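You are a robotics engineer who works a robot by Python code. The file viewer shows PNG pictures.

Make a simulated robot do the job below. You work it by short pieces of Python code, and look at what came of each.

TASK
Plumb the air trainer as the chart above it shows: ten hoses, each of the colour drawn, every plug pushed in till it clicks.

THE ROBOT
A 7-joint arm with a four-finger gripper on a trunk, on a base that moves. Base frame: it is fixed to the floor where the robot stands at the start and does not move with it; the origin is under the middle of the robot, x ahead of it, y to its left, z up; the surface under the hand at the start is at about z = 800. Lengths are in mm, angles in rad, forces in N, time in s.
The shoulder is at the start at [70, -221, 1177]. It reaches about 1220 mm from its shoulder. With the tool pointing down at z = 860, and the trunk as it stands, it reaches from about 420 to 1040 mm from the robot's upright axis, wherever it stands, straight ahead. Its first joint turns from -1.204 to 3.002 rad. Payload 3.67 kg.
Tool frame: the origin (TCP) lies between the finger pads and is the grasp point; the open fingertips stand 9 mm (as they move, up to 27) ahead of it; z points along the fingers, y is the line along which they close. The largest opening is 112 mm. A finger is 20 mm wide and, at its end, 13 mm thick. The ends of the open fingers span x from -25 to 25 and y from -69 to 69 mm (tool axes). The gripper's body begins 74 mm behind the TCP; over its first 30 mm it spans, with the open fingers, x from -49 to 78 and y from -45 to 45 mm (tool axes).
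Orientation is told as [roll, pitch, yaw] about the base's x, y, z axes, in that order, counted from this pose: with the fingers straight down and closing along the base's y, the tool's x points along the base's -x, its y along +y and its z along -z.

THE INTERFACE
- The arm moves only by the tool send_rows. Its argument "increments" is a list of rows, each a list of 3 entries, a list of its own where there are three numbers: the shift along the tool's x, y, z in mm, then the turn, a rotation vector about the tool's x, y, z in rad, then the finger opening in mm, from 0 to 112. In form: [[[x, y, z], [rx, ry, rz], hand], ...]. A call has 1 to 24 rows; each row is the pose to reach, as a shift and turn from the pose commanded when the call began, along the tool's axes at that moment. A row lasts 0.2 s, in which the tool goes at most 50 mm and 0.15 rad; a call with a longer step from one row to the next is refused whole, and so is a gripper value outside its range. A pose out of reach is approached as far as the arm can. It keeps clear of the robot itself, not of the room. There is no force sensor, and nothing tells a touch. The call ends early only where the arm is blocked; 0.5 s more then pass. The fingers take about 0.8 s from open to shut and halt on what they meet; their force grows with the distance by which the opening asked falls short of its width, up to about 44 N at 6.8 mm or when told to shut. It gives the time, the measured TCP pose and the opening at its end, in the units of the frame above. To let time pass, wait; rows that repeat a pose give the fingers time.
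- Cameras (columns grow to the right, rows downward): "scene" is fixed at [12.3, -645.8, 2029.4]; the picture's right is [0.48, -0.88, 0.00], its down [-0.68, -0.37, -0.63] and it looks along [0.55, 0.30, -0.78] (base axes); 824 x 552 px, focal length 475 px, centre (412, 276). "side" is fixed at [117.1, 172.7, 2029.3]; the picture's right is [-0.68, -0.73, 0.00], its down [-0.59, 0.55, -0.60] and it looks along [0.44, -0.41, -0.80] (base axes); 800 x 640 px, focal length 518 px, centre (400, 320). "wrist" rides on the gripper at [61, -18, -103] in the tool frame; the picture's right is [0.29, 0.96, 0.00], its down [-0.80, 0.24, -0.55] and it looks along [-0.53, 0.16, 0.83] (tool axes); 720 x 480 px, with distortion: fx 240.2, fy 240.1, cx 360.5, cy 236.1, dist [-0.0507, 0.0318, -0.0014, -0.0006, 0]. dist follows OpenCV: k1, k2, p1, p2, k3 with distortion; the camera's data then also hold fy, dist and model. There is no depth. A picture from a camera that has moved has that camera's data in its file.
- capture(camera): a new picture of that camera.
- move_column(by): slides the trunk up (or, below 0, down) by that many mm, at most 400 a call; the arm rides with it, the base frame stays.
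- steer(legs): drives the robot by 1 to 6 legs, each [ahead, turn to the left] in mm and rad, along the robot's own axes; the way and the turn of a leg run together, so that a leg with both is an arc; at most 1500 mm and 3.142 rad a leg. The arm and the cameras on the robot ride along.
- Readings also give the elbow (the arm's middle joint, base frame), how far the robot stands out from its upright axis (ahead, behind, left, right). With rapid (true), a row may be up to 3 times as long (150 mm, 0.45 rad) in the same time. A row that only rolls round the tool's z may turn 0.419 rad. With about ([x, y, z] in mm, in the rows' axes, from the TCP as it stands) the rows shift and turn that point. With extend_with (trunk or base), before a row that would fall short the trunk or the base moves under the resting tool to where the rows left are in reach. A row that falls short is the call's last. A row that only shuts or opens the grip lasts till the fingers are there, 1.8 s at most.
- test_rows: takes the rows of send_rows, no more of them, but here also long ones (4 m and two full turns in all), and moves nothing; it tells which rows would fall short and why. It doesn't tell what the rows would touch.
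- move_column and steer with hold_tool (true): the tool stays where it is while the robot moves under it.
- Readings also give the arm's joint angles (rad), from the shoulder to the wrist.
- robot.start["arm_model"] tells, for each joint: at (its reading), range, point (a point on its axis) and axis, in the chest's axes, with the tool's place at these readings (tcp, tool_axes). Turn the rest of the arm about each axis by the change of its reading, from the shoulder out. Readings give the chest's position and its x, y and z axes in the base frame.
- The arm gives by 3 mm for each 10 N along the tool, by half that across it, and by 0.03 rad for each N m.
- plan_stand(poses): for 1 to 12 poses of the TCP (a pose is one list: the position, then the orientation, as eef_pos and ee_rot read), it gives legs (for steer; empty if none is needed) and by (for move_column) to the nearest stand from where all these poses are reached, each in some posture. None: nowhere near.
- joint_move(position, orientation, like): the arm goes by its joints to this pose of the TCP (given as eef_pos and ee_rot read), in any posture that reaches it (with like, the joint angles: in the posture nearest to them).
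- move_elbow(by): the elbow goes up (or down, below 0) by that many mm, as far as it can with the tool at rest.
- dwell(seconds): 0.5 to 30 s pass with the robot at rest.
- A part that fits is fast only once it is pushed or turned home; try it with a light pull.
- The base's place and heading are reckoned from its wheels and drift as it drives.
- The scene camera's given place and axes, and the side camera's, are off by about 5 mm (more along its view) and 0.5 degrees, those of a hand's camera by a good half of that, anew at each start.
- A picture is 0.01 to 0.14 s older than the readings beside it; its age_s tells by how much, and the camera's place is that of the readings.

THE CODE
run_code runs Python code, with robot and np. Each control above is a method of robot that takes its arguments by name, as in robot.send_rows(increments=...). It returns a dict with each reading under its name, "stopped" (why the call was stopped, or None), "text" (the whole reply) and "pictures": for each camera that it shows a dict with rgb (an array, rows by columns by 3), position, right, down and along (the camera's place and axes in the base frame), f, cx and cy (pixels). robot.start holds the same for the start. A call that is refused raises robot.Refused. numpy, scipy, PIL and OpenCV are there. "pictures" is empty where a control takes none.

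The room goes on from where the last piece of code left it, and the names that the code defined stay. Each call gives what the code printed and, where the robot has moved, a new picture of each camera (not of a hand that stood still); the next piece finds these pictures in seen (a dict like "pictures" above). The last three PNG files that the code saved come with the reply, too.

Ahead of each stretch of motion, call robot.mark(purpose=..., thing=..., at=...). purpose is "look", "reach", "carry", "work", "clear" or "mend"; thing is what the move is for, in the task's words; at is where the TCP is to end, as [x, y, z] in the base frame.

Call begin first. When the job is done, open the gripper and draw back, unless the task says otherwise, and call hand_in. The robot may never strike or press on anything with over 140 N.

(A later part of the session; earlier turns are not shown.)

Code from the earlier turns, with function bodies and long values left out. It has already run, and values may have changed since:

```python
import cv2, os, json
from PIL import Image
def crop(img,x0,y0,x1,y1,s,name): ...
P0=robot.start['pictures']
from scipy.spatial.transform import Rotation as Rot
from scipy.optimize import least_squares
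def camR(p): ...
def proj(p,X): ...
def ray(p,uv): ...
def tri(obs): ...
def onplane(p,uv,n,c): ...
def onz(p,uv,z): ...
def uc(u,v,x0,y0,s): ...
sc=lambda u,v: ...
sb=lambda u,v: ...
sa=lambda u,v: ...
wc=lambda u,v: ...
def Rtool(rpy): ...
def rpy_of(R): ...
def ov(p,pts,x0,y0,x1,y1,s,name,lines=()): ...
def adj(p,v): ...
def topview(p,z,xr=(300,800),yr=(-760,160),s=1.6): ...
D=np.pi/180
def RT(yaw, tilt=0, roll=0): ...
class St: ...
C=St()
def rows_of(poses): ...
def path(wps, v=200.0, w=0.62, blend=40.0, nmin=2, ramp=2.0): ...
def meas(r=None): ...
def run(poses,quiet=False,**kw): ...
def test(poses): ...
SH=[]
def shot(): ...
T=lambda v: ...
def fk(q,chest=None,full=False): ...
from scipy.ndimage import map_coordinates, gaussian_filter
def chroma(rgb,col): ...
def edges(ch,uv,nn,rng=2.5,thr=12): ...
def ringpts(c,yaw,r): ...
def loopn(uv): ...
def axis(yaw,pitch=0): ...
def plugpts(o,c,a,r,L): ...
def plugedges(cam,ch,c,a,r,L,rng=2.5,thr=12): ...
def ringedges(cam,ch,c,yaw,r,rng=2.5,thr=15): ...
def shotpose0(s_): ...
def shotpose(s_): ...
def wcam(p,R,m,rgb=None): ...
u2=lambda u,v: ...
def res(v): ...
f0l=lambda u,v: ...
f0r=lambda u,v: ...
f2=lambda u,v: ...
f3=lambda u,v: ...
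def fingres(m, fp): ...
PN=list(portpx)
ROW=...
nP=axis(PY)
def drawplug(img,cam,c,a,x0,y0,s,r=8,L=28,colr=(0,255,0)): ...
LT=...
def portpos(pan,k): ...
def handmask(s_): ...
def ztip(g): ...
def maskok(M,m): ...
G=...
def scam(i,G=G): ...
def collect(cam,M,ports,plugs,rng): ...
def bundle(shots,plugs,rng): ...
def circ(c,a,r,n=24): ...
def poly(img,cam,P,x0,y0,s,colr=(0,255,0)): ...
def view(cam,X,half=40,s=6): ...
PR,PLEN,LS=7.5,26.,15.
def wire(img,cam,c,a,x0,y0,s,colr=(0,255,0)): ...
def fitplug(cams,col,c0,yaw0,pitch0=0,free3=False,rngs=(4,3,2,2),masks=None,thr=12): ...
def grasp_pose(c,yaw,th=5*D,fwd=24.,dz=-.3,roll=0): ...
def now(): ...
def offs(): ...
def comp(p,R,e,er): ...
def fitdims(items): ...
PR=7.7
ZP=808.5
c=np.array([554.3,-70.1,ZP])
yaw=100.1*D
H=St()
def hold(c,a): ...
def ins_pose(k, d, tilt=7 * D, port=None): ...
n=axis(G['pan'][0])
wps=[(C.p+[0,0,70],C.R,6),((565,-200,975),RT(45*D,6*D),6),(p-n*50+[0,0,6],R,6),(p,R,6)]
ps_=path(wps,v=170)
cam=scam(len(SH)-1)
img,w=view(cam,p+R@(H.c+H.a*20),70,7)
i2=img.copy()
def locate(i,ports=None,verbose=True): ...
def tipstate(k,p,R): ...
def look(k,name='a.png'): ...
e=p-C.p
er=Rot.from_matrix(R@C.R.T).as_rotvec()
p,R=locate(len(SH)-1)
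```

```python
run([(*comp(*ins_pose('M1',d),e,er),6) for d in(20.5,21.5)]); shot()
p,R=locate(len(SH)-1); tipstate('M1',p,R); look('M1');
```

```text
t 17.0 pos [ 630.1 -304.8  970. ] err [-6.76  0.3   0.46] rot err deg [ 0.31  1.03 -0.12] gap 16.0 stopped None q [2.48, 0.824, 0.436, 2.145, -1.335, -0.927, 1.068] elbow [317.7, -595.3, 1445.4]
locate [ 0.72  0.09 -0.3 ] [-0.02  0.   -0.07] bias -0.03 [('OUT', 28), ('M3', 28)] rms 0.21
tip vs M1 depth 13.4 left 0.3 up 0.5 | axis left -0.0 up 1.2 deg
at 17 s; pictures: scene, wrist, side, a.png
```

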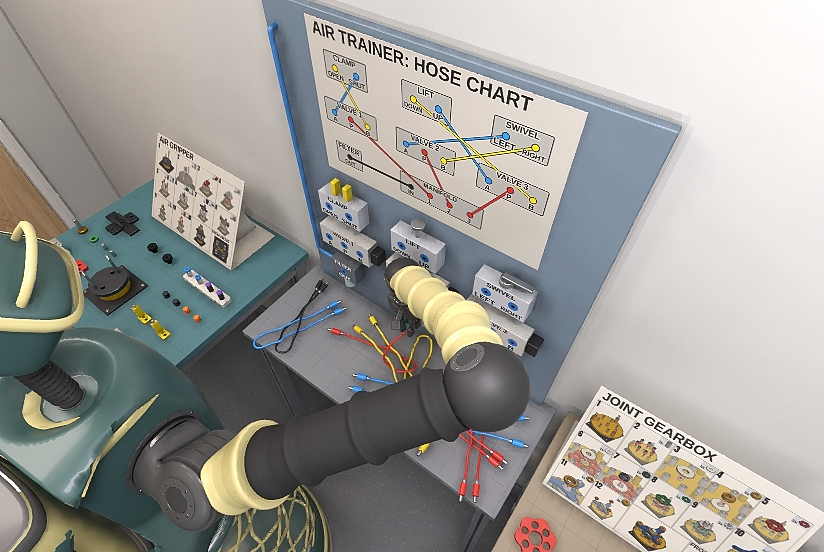

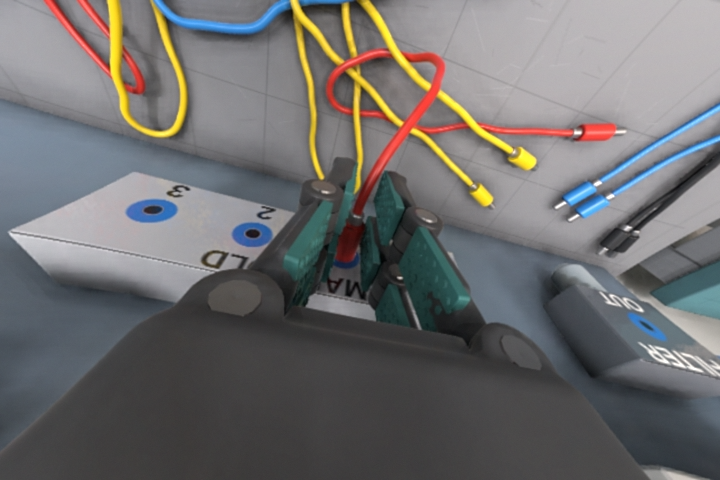

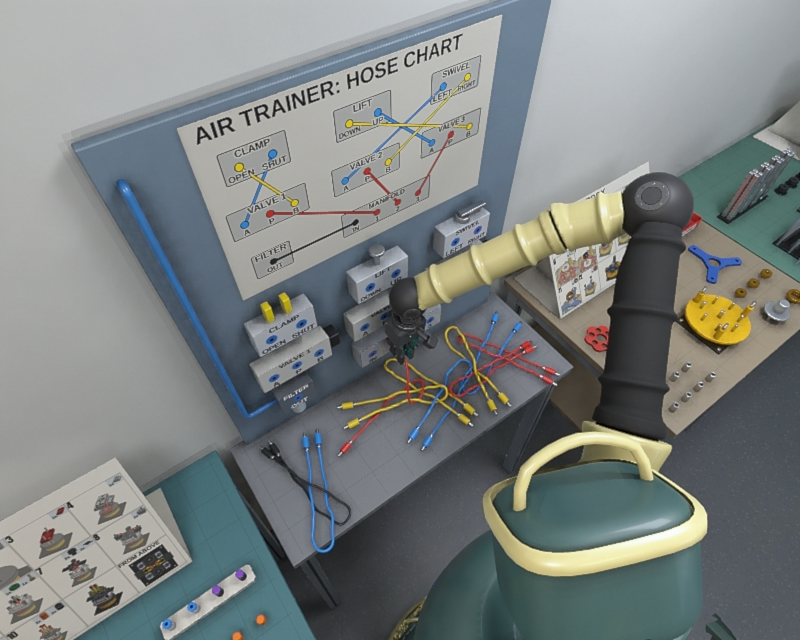

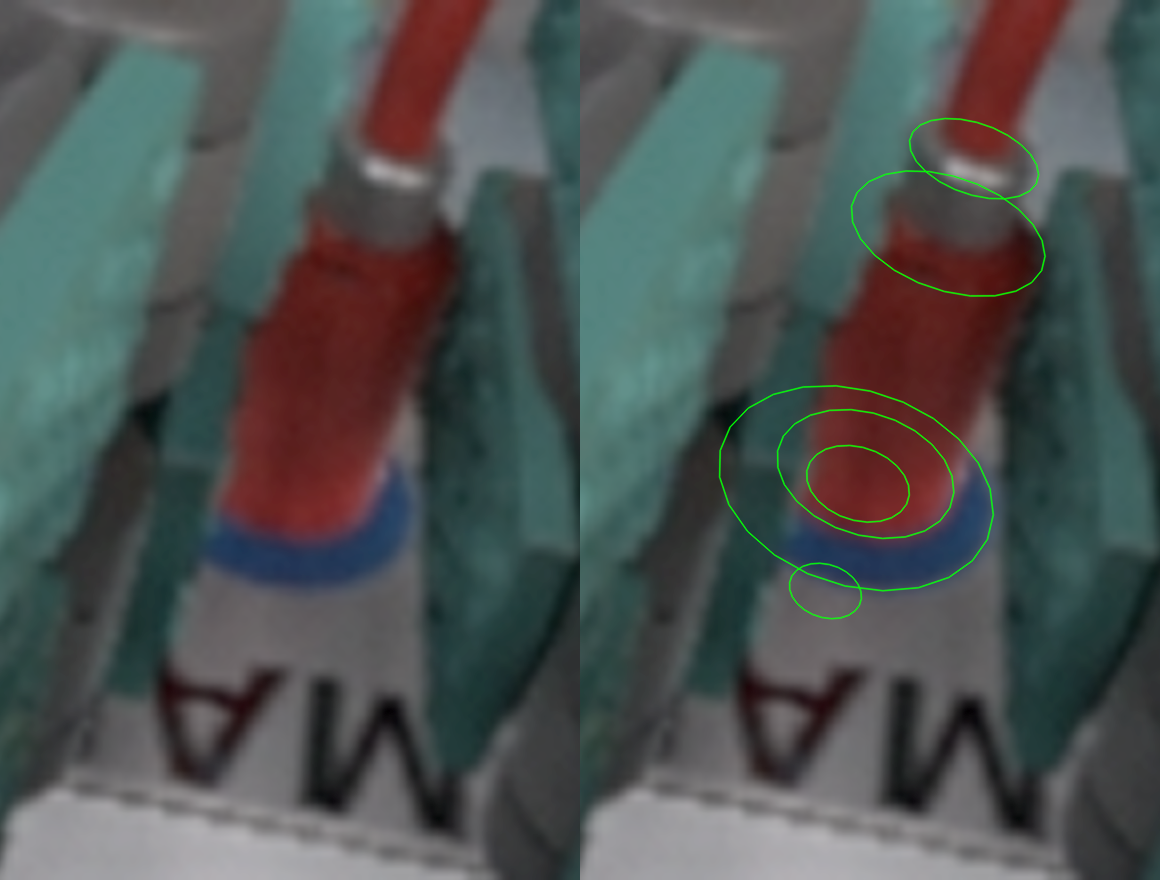

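```python
run([(*comp(*ins_pose('M1',d),e,er),6) for d in(16,12,10)]); shot()
p,R=locate(len(SH)-1); tipstate('M1',p,R); look('M1');
```

```text
t 17.8 pos [ 629.2 -305.5  968.2] err [ 3.74 -1.9  -1.34] rot err deg [ 0.11 -0.04  0.11] gap 16.0 stopped None q [2.487, 0.836, 0.435, 2.162, -1.37, -0.922, 1.089] elbow [316.8, -595.3, 1444.7]
locate [ 0.24  0.76 -0.13] [-0.   0.  -0.1] bias -0.01 [('OUT', 28), ('M3', 28)] rms 0.21
tip vs M1 depth 13.2 left 0.3 up 0.7 | axis left 0.2 up 2.3 deg
at 18 s; pictures: scene, wrist, side, a.png
```

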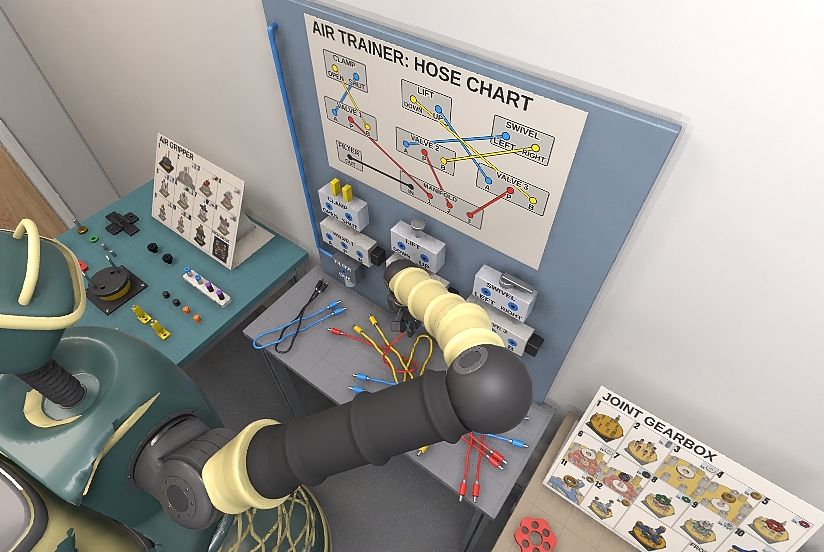

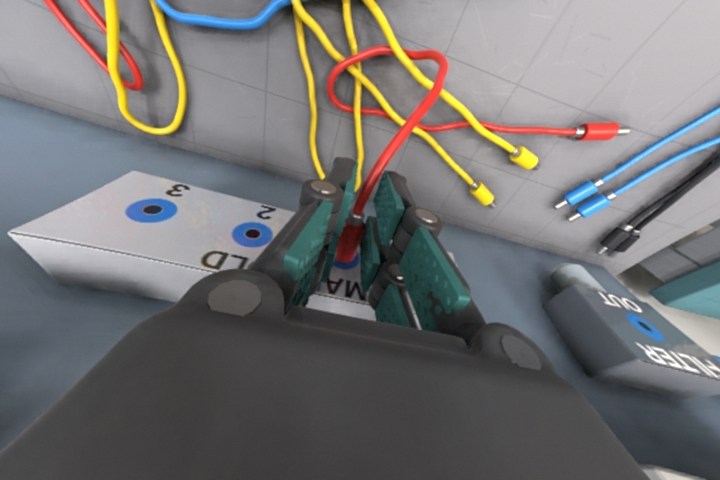

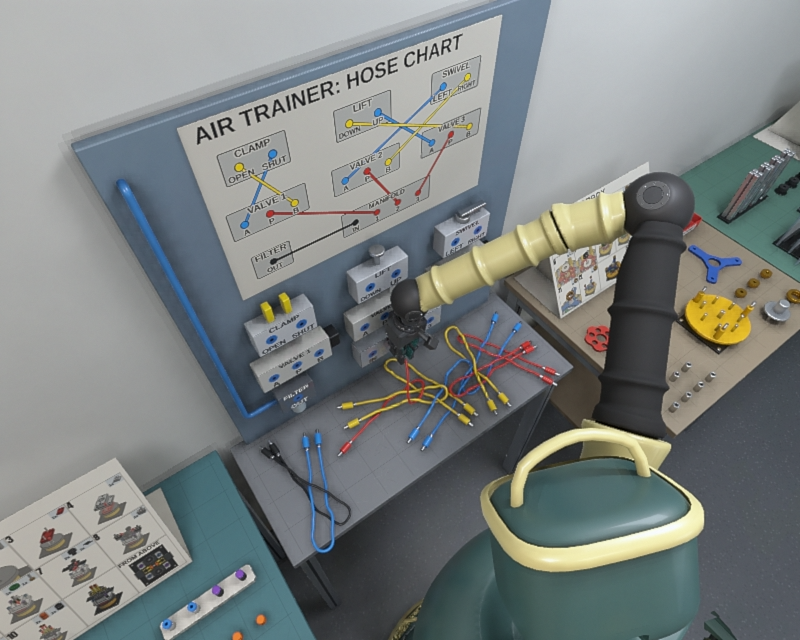

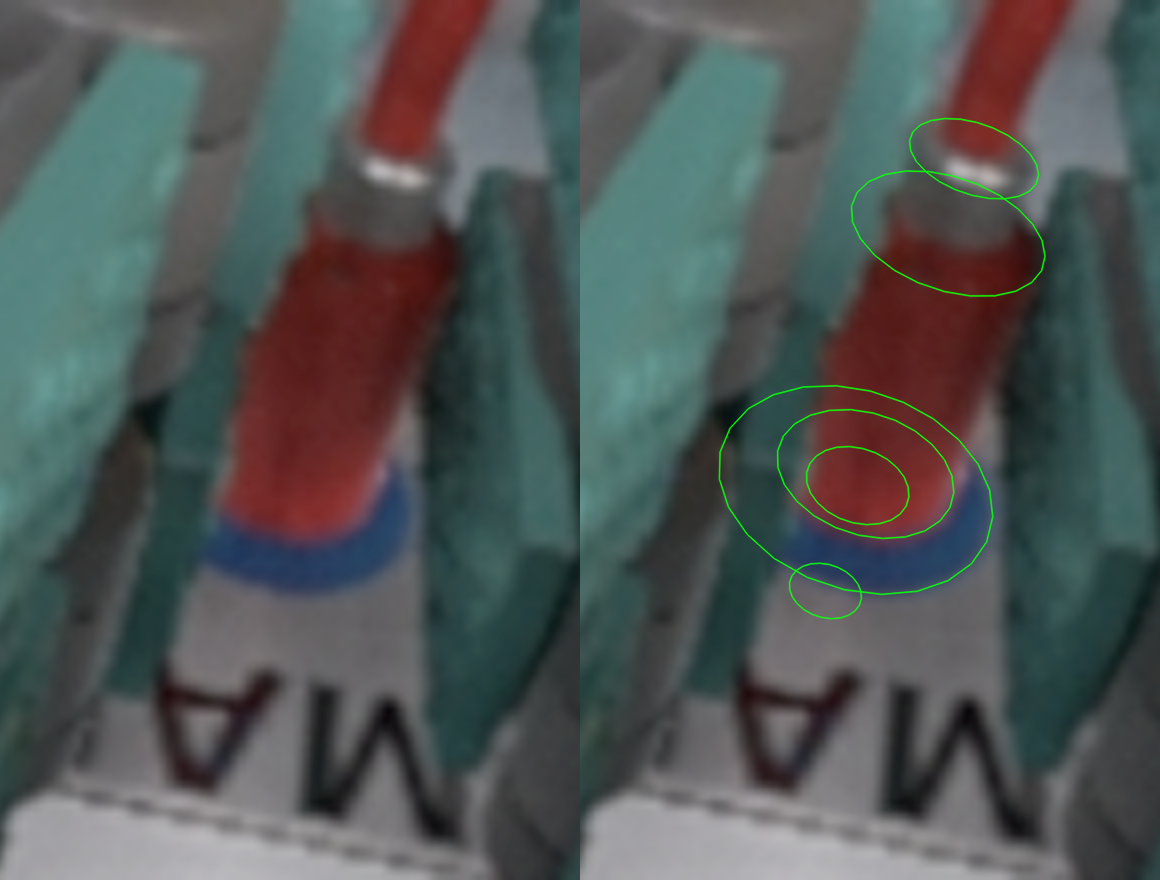

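```python
HOME=13.3; DONE={'M1':'R'}
nP=axis(G['pan'][0]); tP=np.cross([0,0,1.],nP)
def pc(X): X=np.atleast_2d(X); return np.stack([X@nP-G['pan'][1],X@tP-G['pan'][2],X[:,2]],1)
def wc_(n,t,z): return nP*(n+G['pan'][1])+tP*(t+G['pan'][2])+np.array([0,0,z])
Z0=G['pan'][3]
for nm,a,b in [('pipe bend',sc(240,318),sb(92,1135)),('pipe top',(272,27),(123,186)),('panel BL',sc(250,412),sa(108,615)),('panel BR',sc(1128,940),sa(1078,45)),('bowl',sc(362,455),sb(343,1090)),('lift knob',sc(632,215),sb(733,297)),('sol',sc(480,345),sb(520,735))]:
    print(nm,pc(tri([(adj(P0['scene'],G['vS']),a),(adj(P0['side'],G['vD']),b)])[0]))
def boxes():
    B=[('panel',(39,60),(-375,375),(800,1750)),('manif',(0,40),(-172,72),(Z0-34,Z0+34)),('filter',(0,40),(214,286),(Z0-35,Z0+35)),('bowl',(2,40),(230,270),(Z0-85,Z0)),('pipeh',(14,40),(286,350),(Z0-8,Z0+8)),('pipev',(14,40),(332,350),(Z0,1600))]
    for t in(230,0,-230): B+=[('valve',(0,40),(t-85,t+85),(Z0+91,Z0+159)),('sol',(4,40),(t-112,t-85),(Z0+105,Z0+145)),('top',(0,40),(t-64,t+64),(Z0+216,Z0+285)),('knob',(3,40),(t-50,t+30),(Z0+285,Z0+325))]
    for k in DONE:
        z=Z0+125.1*ROW[k]; B.append(('plug'+k,(-36,0),(LT[k]-8,LT[k]+8),(z-8,z+8)))
    return B
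def handpts(g):
    S=[((0,0,-221.5),52,'ball'),((0,0,-175),38,'neck'),((0,0,-152),36,'neck'),((68,-21,-113),19,'cam')]
    for x in(-28,0,28):
        for y in(-45,-22,0,22,45):
            for z in(-80,-110,-138): S.append(((x,y,z),0,'body'))
    for y in(-17,0,17):
        for z in(-103,-120,-136): S.append(((-49,y,z),0,'bulge'))
    for x in(-25,0,25):
        for sg in(-1,1): S+=[((x,sg*(g/2+13),ztip(g)-1),0,'tip'),((x,sg*(g/2+23),-22),0,'knuckle'),((x,sg*(g/2+13),0),0,'finger')]
    return np.array([s[0] for s in S],float),np.array([s[1] for s in S],float),[s[2] for s in S]
def clear(p,R,g,elbow=None,skip=()):
    P,r,nm=handpts(g); W=p+P@R.T
    el=np.array(C.last['elbow'] if elbow is None else elbow)
    for u in(.15,.3,.45): W=np.vstack([W,W[0]+(el-W[0])*u]); r=np.r_[r,50]; nm=nm+['forearm']
    Q=pc(W); best=(1e9,)
    for b in boxes():
        if b[0] in skip: continue
        lo=np.array([b[1][0],b[2][0],b[3][0]]);hi=np.array([b[1][1],b[2][1],b[3][1]])
        dd=np.maximum(lo-Q,Q-hi); d=np.linalg.norm(np.maximum(dd,0),axis=1)+np.minimum(dd.max(1),0)-r; j=d.argmin()
        if d[j]<best[0]: best=(round(float(d[j]),1),nm[j],b[0])
    return best
def pclear(poses,**kw): return min(clear(*q,**kw)+(i,) for i,q in enumerate(poses))
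print(clear(*now(),16,skip=('plugM1',)))
KP={}
for k,c0,y0 in(('Kb',[707,55,ZP],-6*D),('Ka',[711,75,ZP],8*D)):
    KP[k]=(np.array(c0),y0)
ims=[]
for i in(1,2,3,4,6,9):
    cam=scam(i); img,w=view(cam,[709,65,808],28,8); img=(255*(img/255.)**.7).astype(np.uint8)
    for k,(c,y) in KP.items(): wire(img,cam,c,axis(y),*w,colr=(0,255,0) if k=='Kb' else (255,0,0))
    ims.append(img)
Image.fromarray(np.vstack([np.hstack(ims[:3]),np.hstack(ims[3:])])).save('a.png')
```

```text
pipe bend [[ 22.97 366.2  947.09]]
pipe top [[  30.02  369.39 1598.25]]
panel BL [[ 39.76 397.93 799.67]]
panel BR [[  39.49 -402.33  803.06]]
bowl [[ 20.34 252.08 866.43]]
lift knob [[  19.62   -0.   1274.7 ]]
sol [[  21.94  125.65 1073.44]]
(5.9, 'bulge', 'valve')
at 18 s; pictures: a.png
```

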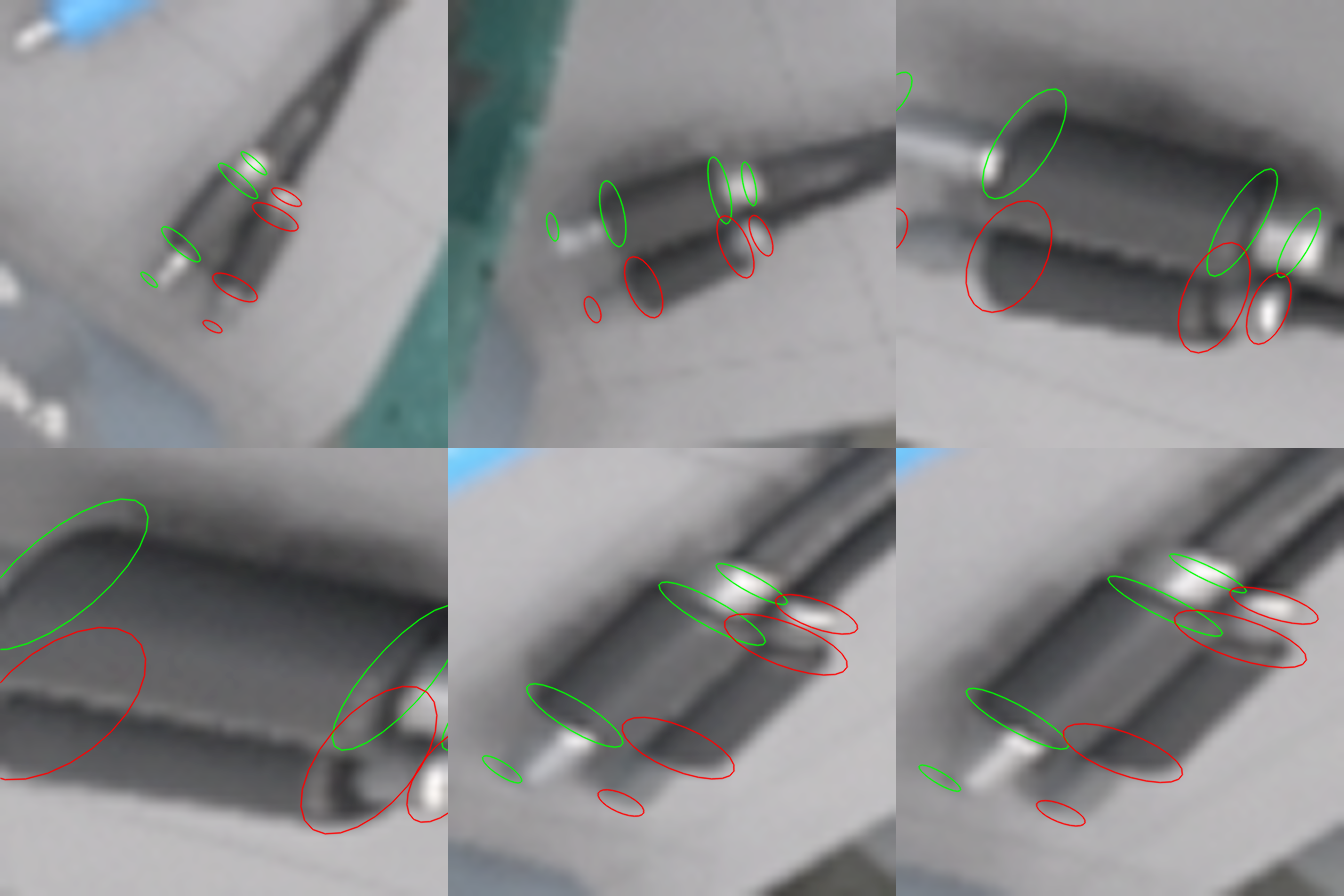

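```python
def boxes():
    B=[('panel',(39,60),(-402,402),(800,1750)),('manif',(0,40),(-162,82),(Z0-34,Z0+34)),('filter',(0,40),(214,286),(Z0-35,Z0+35)),('bowl',(2,40),(232,270),(Z0-88,Z0)),('pipeh',(17,40),(286,376),(Z0-8,Z0+8)),('pipev',(17,40),(360,376),(Z0,1600))]
    for t in(230,0,-230): B+=[('valve',(0,40),(t-86,t+86),(Z0+91,Z0+159)),('sol',(4,40),(t-114,t-85),(Z0+105,Z0+145)),('top',(0,40),(t-64,t+64),(Z0+216,Z0+285)),('knob',(3,40),(t-55,t+30),(Z0+285,Z0+332))]
    for k in DONE:
        z=Z0+125.1*ROW[k]; B.append(('plug'+k,(-36,0),(LT[k]-8,LT[k]+8),(z-8,z+8)))
    return B
def release(k,e,er,g=27):
    p,R=comp(*ins_pose(k,HOME),e,er)
    return [(p,R,g),(p,R,g)],p,R
rel,p,R=release('M1',e,er)
hov=np.array([678,67,890.]); Rh=RT(3*D,7*D)
robot.mark(purpose='clear',thing='red hose plug in MANIFOLD 1',at=(p-nP*30+[0,0,35]).tolist())
run(rel,quiet=True)
ps_=path([(p-nP*25+[0,0,35],R,30),(wc_(-120,100,1010),RT(-4*D,7*D),30),(wc_(-110,335,965),Rh,30),(hov,Rh,30)],v=190)
print(len(ps_),pclear(ps_[3:],skip=('plugM1',)))
robot.mark(purpose='reach',thing='black hose plugs',at=hov.tolist())
run(ps_); shot()
cam=scam(len(SH)-1); img,w=view(cam,[690,65,808],75,7); img=(255*(img/255.)**.7).astype(np.uint8); Image.fromarray(img).save('a.png')
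```

```text
15 (23.9, 'bulge', 'pipev', 11)
t 22.1 pos [676.9  66.8 887.9] err [-1.1 -0.2 -2.1] rot err deg [ 0.06 -0.04 -0.07] gap 29.8 stopped None q [2.119, 0.154, 0.78, 1.878, -1.278, -0.792, 1.379] elbow [527.5, -276.0, 1423.7]
at 22 s; pictures: scene, wrist, side, a.png
```

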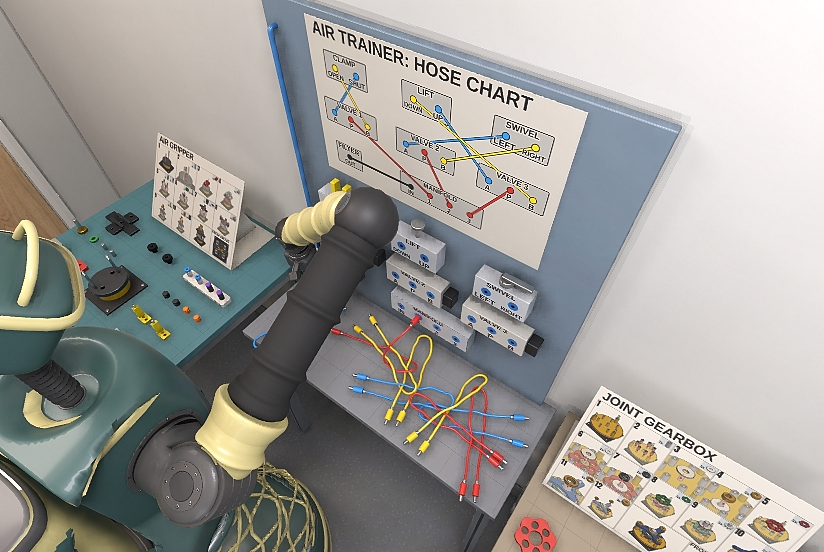

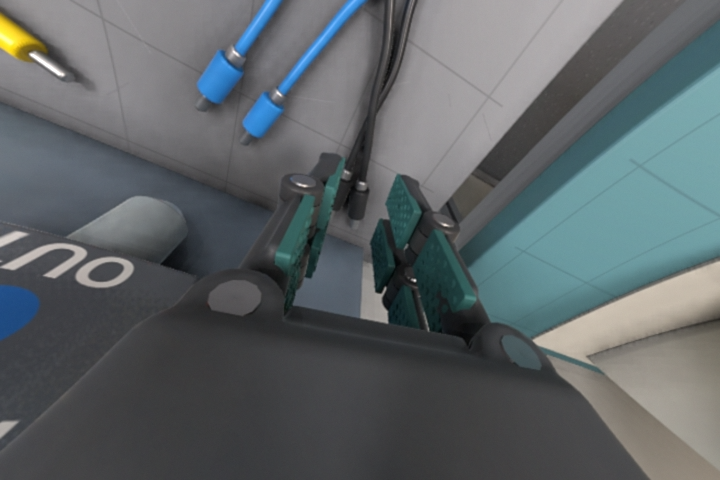

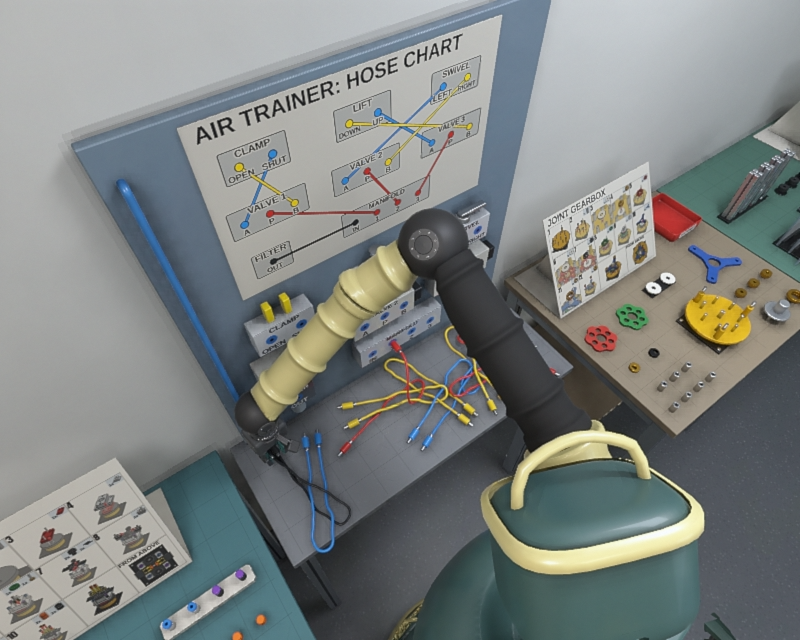

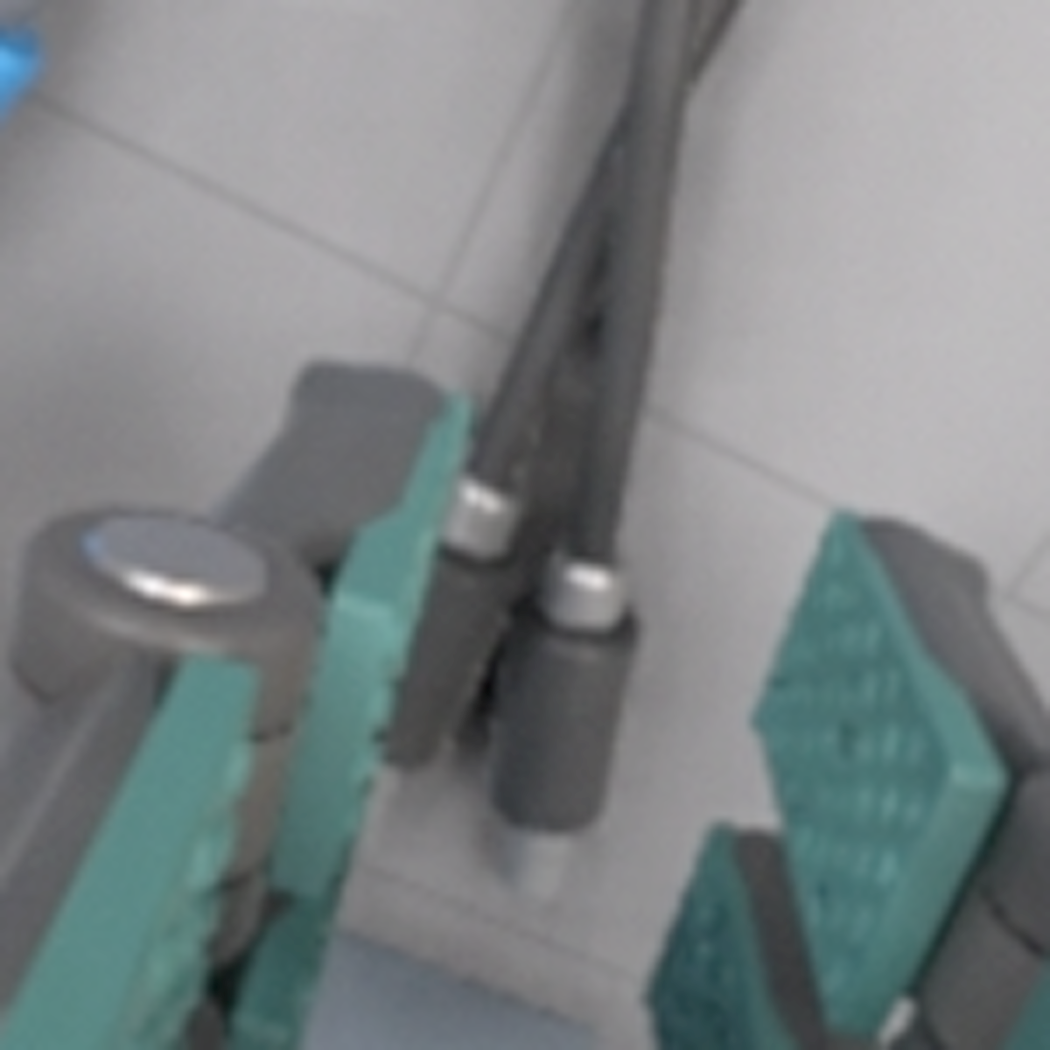

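```python
i=len(SH)-1; cam=scam(i); M=handmask(SH[i])
for k in('Ka','Kb'):
    c,y,_=fitplug([cam,scam(4),scam(3)] if k=='Kb' else [cam,scam(4)],'K',np.array([707.5,57.5,ZP] if k=='Kb' else [711,75,ZP]),0*D if k=='Kb' else 9*D,masks=[M,None,None],rngs=(2,1.5,1.5),thr=10); KP[k]=(c,y)
ims=[]
for j in(i,4,3):
    cam=scam(j); img,w=view(cam,[709,65,808],45,10 if j==i else 10); img=(255*(img/255.)**.7).astype(np.uint8)
    for k,(c,y) in KP.items(): wire(img,cam,c,axis(y),*w,colr=(0,255,0) if k=='Kb' else (255,0,0))
    ims.append(cv2.resize(img,(600,600),interpolation=cv2.INTER_AREA))
Image.fromarray(np.hstack(ims)).save('a.png')
```

```text
plug [710.27  74.93 808.27] yaw 11.0 pitch -0.0 n [16, 13] rms 0.58
plug [706.93  56.71 808.51] yaw 4.9 pitch 0.0 n [2, 13, 14] rms 0.45
at 22 s; pictures: a.png
```

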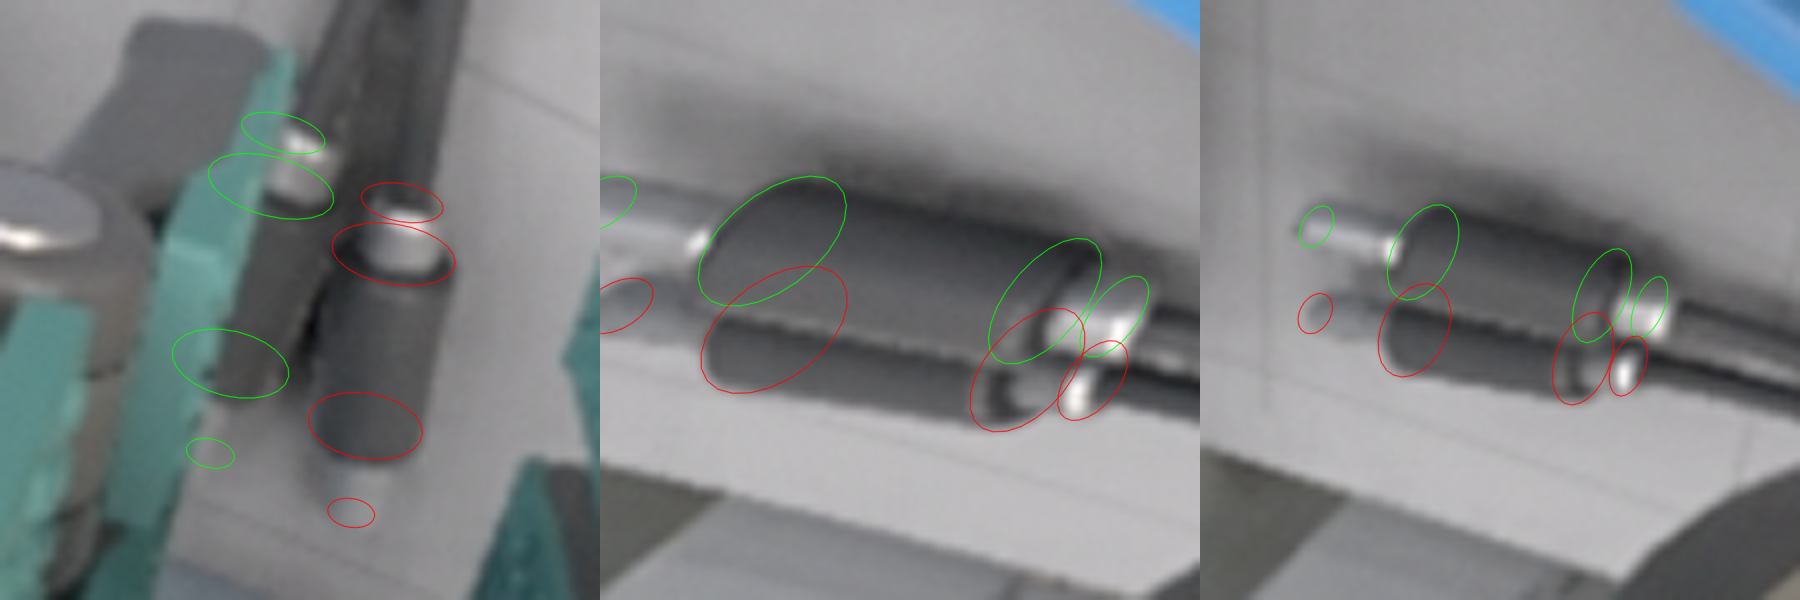

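```python
mid=np.array([708.7,66.2,ZP]); yaw=5*D; Rk=RT(yaw,7*D)
cp=mid-axis(yaw)*3+[0,0,PR-1.5]
pk=cp-Rk@np.array([-5.5,0,ztip(0)]); print(pk,clear(pk,Rk,50))
e,er=offs(); e=e*[1,1,0]+[0,0,1.0]; p1,R1=comp(pk,Rk,e,er*.5)
robot.mark(purpose='work',thing='black hose plugs: roll them apart',at=pk.tolist())
ps_=path([(p1+[0,0,12],R1,0),(p1,R1,0)],v=70); print(pclear(ps_))
run(ps_); p,R=now(); print(p-pk)
run([(p1,R1,g) for g in(12,24,36,48)]); shot()
cam=scam(len(SH)-1); img,w=view(cam,[700,65,808],85,6); img=(255*(img/255.)**.7).astype(np.uint8); Image.fromarray(img).save('a.png')
```

```text
[697.25  65.2  838.77] (1.2, 'bulge', 'pipeh')
(0.2, 'bulge', 'pipeh', 4)
t 23.7 pos [697.4  64.3 841. ] err [-0.6   0.15  3.23] rot err deg [-0.01  0.17  0.1 ] gap 0.0 stopped None q [2.042, 0.134, 0.744, 1.812, -1.312, -0.754, 1.326] elbow [546.0, -266.4, 1388.2]
[ 0.21 -0.24  2.9 ]
t 25.5 pos [697.7  65.3 838.3] err [-0.3   1.15  0.53] rot err deg [-0.22 -0.02 -0.1 ] gap 48.2 stopped None q [2.033, 0.133, 0.745, 1.812, -1.33, -0.757, 1.339] elbow [546.3, -265.6, 1386.2]
at 26 s; pictures: scene, wrist, side, a.png
```

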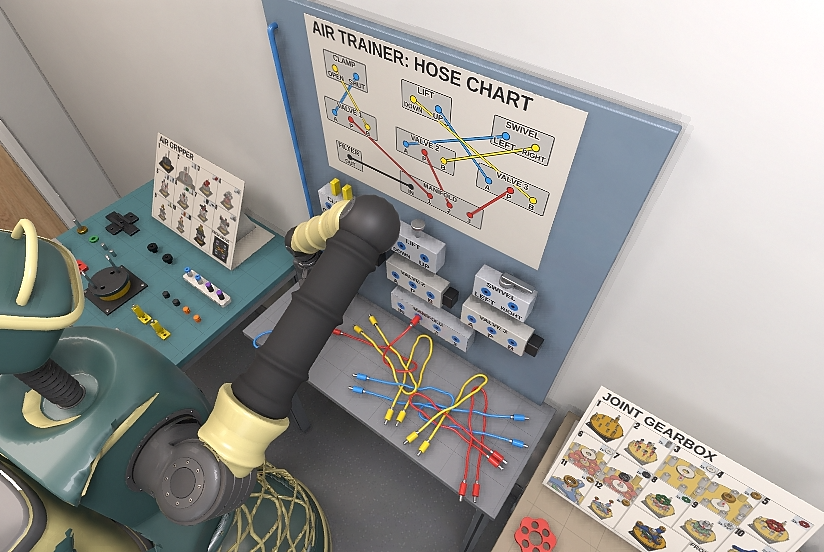

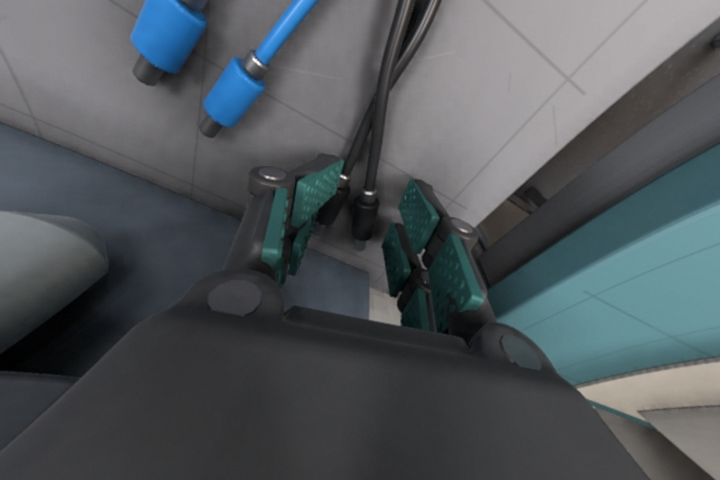

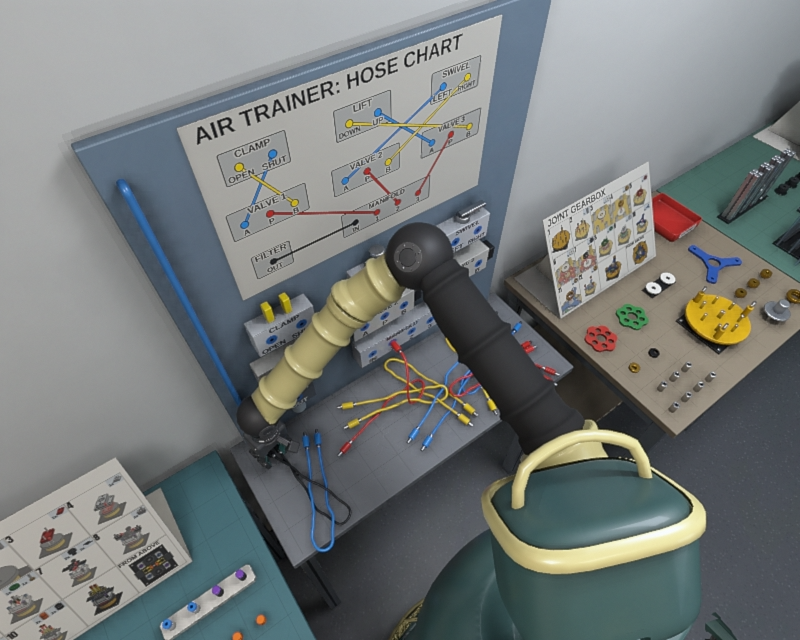

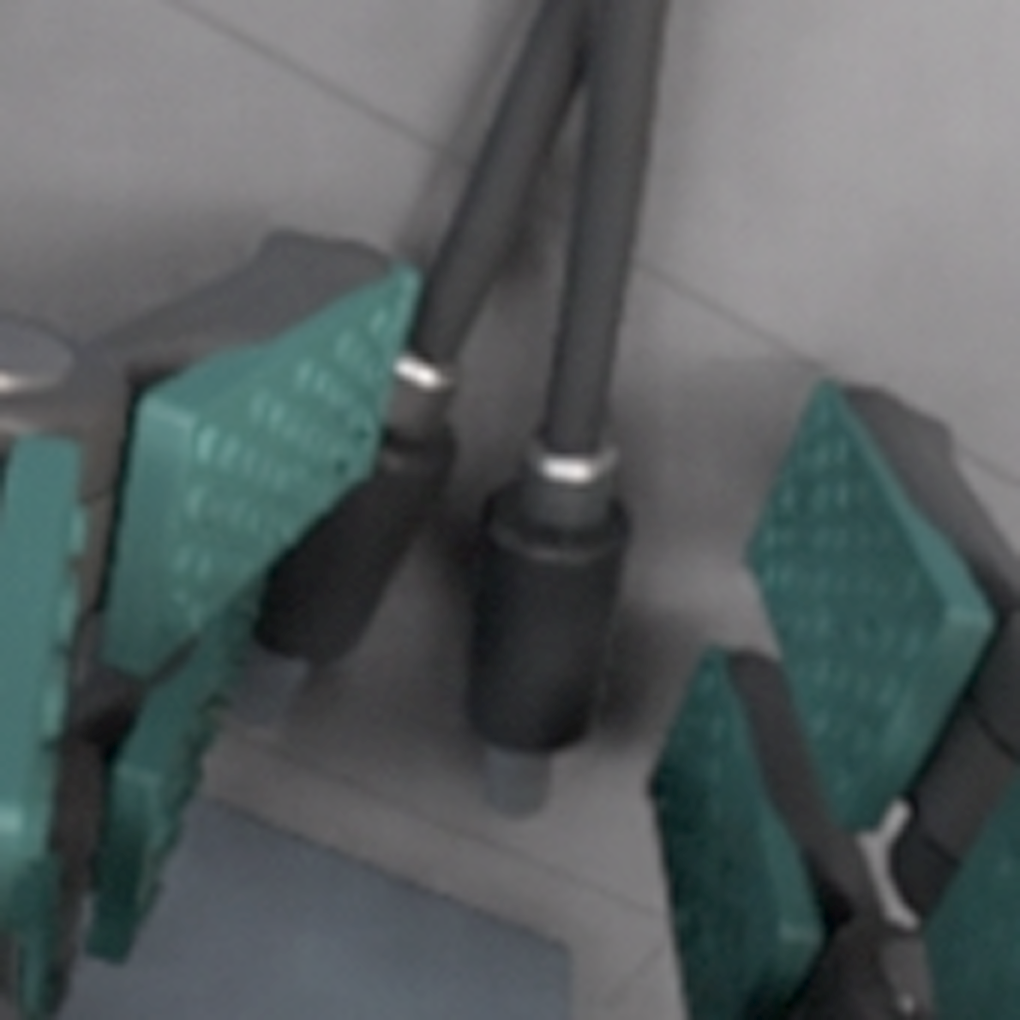

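```python
i=len(SH)-1; cam=scam(i); M=handmask(SH[i]); p,R=now()
w0=view(cam,[700,65,808],85,6)[1]
def pt(u,v,z=ZP): return onz(cam,uc(u,v,*w0),z)
for nm,uv in (('Ka tip',(517,790)),('Ka fer',(572,452)),('Kb tip',(258,708)),('Kb fer',(428,368))): print(nm,pt(*uv), R.T@(pt(*uv)-p))
def two(tip,fer):
    a=tip-fer; a/=np.linalg.norm(a); return (tip-a*27+fer+a*20)/2,np.arctan2(a[1],a[0])
KP['Ka']=two(pt(517,790),pt(572,452)); KP['Kb']=two(pt(258,708),pt(428,368)); print(KP)
img,w=view(cam,[700,65,808],60,8); img=(255*(img/255.)**.6).astype(np.uint8)
for k,(c,y) in KP.items(): wire(img,cam,c,axis(y),*w,colr=(0,255,0) if k=='Kb' else (255,0,0)); print(k,R.T@(c-p),y/D)
Image.fromarray(img).save('a.png')
for x in(-5.5,-24.6): print(p+R@[x,-24.4,ztip(48)],p+R@[x,24.4,ztip(48)])
```

```text
Ka tip [734.71  79.03 808.5 ] [-34.21  10.94  34.11]
Ka fer [690.78  67.55 808.5 ] [10.22  3.34 28.7 ]
Kb tip [734.97  47.32 808.5 ] [-31.71 -20.68  33.94]
Kb fer [687.85  51.47 808.5 ] [ 14.52 -12.42  28.24]
{'Kb': (array([707.93,  49.7 , 808.5 ]), np.float64(-0.08796281483390918)), 'Ka': (array([709.36,  72.41, 808.5 ]), np.float64(0.25571956818001745))}
Kb [ -5.17 -15.94  30.67] -5.039898044073747
Ka [-8.57  6.56 30.99] 14.651651995622903
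[708.45  41.27 812.97] [704.19  89.88 812.77]
[727.34  42.94 815.3 ] [723.07  91.55 815.09]
at 26 s; pictures: a.png
```

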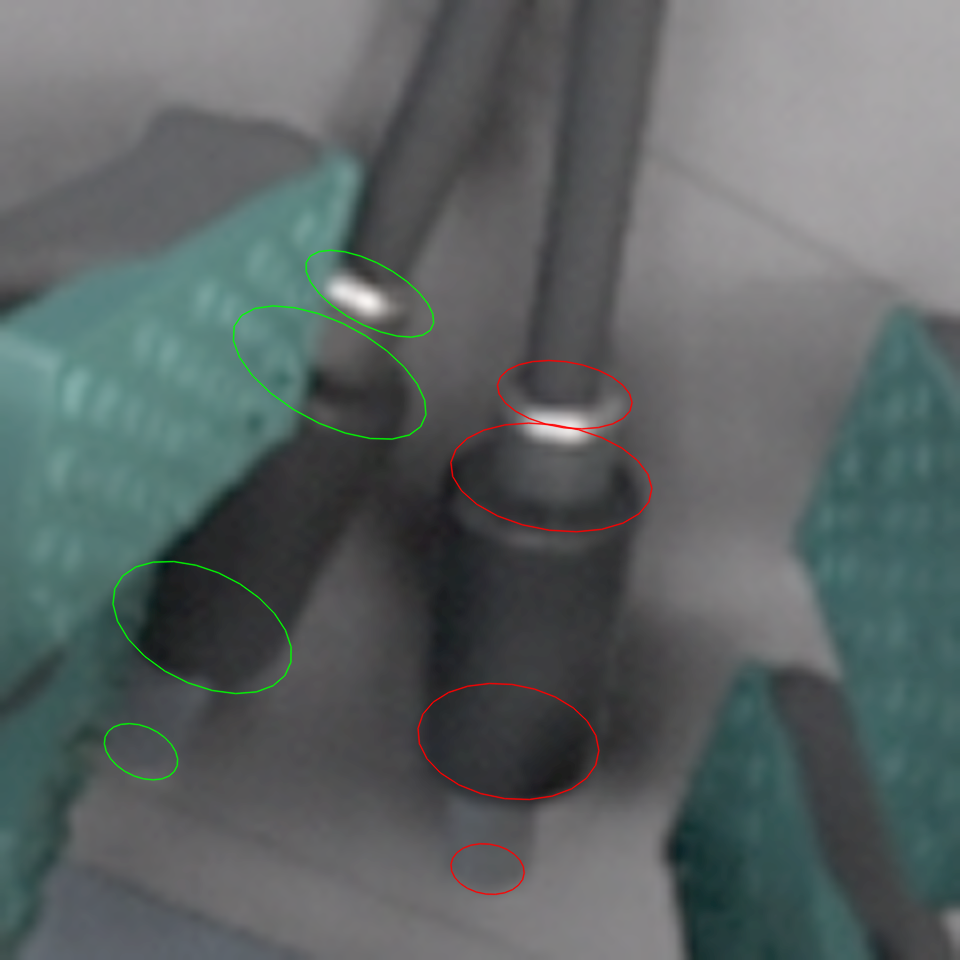

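```python
ca=np.array([709.8,72.3,ZP]); yaw=14*D; a=axis(yaw); l=np.cross([0,0,1.],a); up=np.array([0,0,1.])
g=19.; th=7*D
for ro in(10*D,-10*D): print(ro/D,(RT(yaw,th,ro)@[0,10,0])[2])
ro=-10*D if (RT(yaw,th,-10*D)@[0,10,0])[2]<0 else 10*D
Ra=RT(yaw,th,ro); Et=np.array([-5.5,g/2+.4,ztip(g)])
def edgepose(E,R=Ra): return E-R@Et,R,g
a0=10*D; pre=6.; press=1.5
nrm=lambda al: l*np.sin(al)+up*np.cos(al)
ty=Ra@[0,1,0]
cs=ca-a*5
Es=[cs+nrm(a0)*(PR-press)-ty*pre]
Es.append(cs+l*pre/2+nrm(a0)*(PR-press)-ty*pre/2)
for al in np.array([10,28,46,64,78])*D: Es.append(cs+l*(pre+PR*(al-a0))+nrm(al)*(PR-press*np.cos(al)))
e=np.array([-.3,.3,1.0]); er=np.zeros(3)
seq=[(*comp(*edgepose(E)[:2],e,er),g) for E in Es]
pre_=path([(C.p+[-1,0,9],C.R,44),(seq[0][0]+[0,0,9],Ra,g),(seq[0][0],Ra,g)],v=45,w=.4,blend=5)
print(len(pre_),pclear(pre_),pclear(seq)); print([ (q[0]).round(1).tolist() for q in seq])
```

```text
10.0 1.7364817766693028
-10.0 -1.7364817766693028
7 (0.6, 'bulge', 'pipeh', 0) (4.4, 'bulge', 'pipeh', 0)
[[699.2, 58.9, 841.8], [697.8, 64.7, 841.3], [696.3, 70.4, 840.8], [695.3, 74.7, 840.3], [694.3, 78.7, 839.3], [693.3, 82.6, 837.8], [692.7, 85.3, 836.2]]
at 26 s; pictures: none, as the robot has not moved
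```

```python
th=8.5*D; Ra=RT(yaw,th,-10*D); ty=Ra@[0,1,0]; cs=ca-a*6.5
def edgepose(E): return E-Ra@Et,Ra
Es=[cs+nrm(a0)*(PR-press)-ty*pre,cs+l*pre/2+nrm(a0)*(PR-press)-ty*pre/2]
for al in np.array([10,28,46,64,78])*D: Es.append(cs+l*(pre+PR*(al-a0))+nrm(al)*(PR-press*np.cos(al)))
seq=[(*comp(*edgepose(E),e,er),g) for E in Es]
pre_=path([(C.p+[-2,0,9],RT(7*D,8*D,-1*D),44),(seq[0][0]+[0,0,9],Ra,g),(seq[0][0],Ra,g)],v=45,w=.4,blend=5)
print(pclear(pre_[1:]),pclear(seq)); assert pclear(pre_[1:])[0]>2
robot.mark(purpose='work',thing='black hose plug: roll it clear of its twin',at=seq[-1][0].tolist())
run(pre_+seq[1:]); shot()
cam=scam(len(SH)-1); img,w0=view(cam,[700,75,808],85,6); img=(255*(img/255.)**.65).astype(np.uint8); Image.fromarray(img).save('a.png')
```

```text
(4.6, 'bulge', 'pipeh', 0) (9.2, 'bulge', 'pipev', 0)
t 28.3 pos [690.6  84.2 839.4] err [ 0.05 -0.51  3.41] rot err deg [-0.16  0.02 -0.21] gap 18.7 stopped None q [2.061, 0.014, 0.733, 1.794, -1.368, -0.852, 1.286] elbow [545.4, -206.9, 1399.4]
at 28 s; pictures: scene, wrist, side, a.png
```

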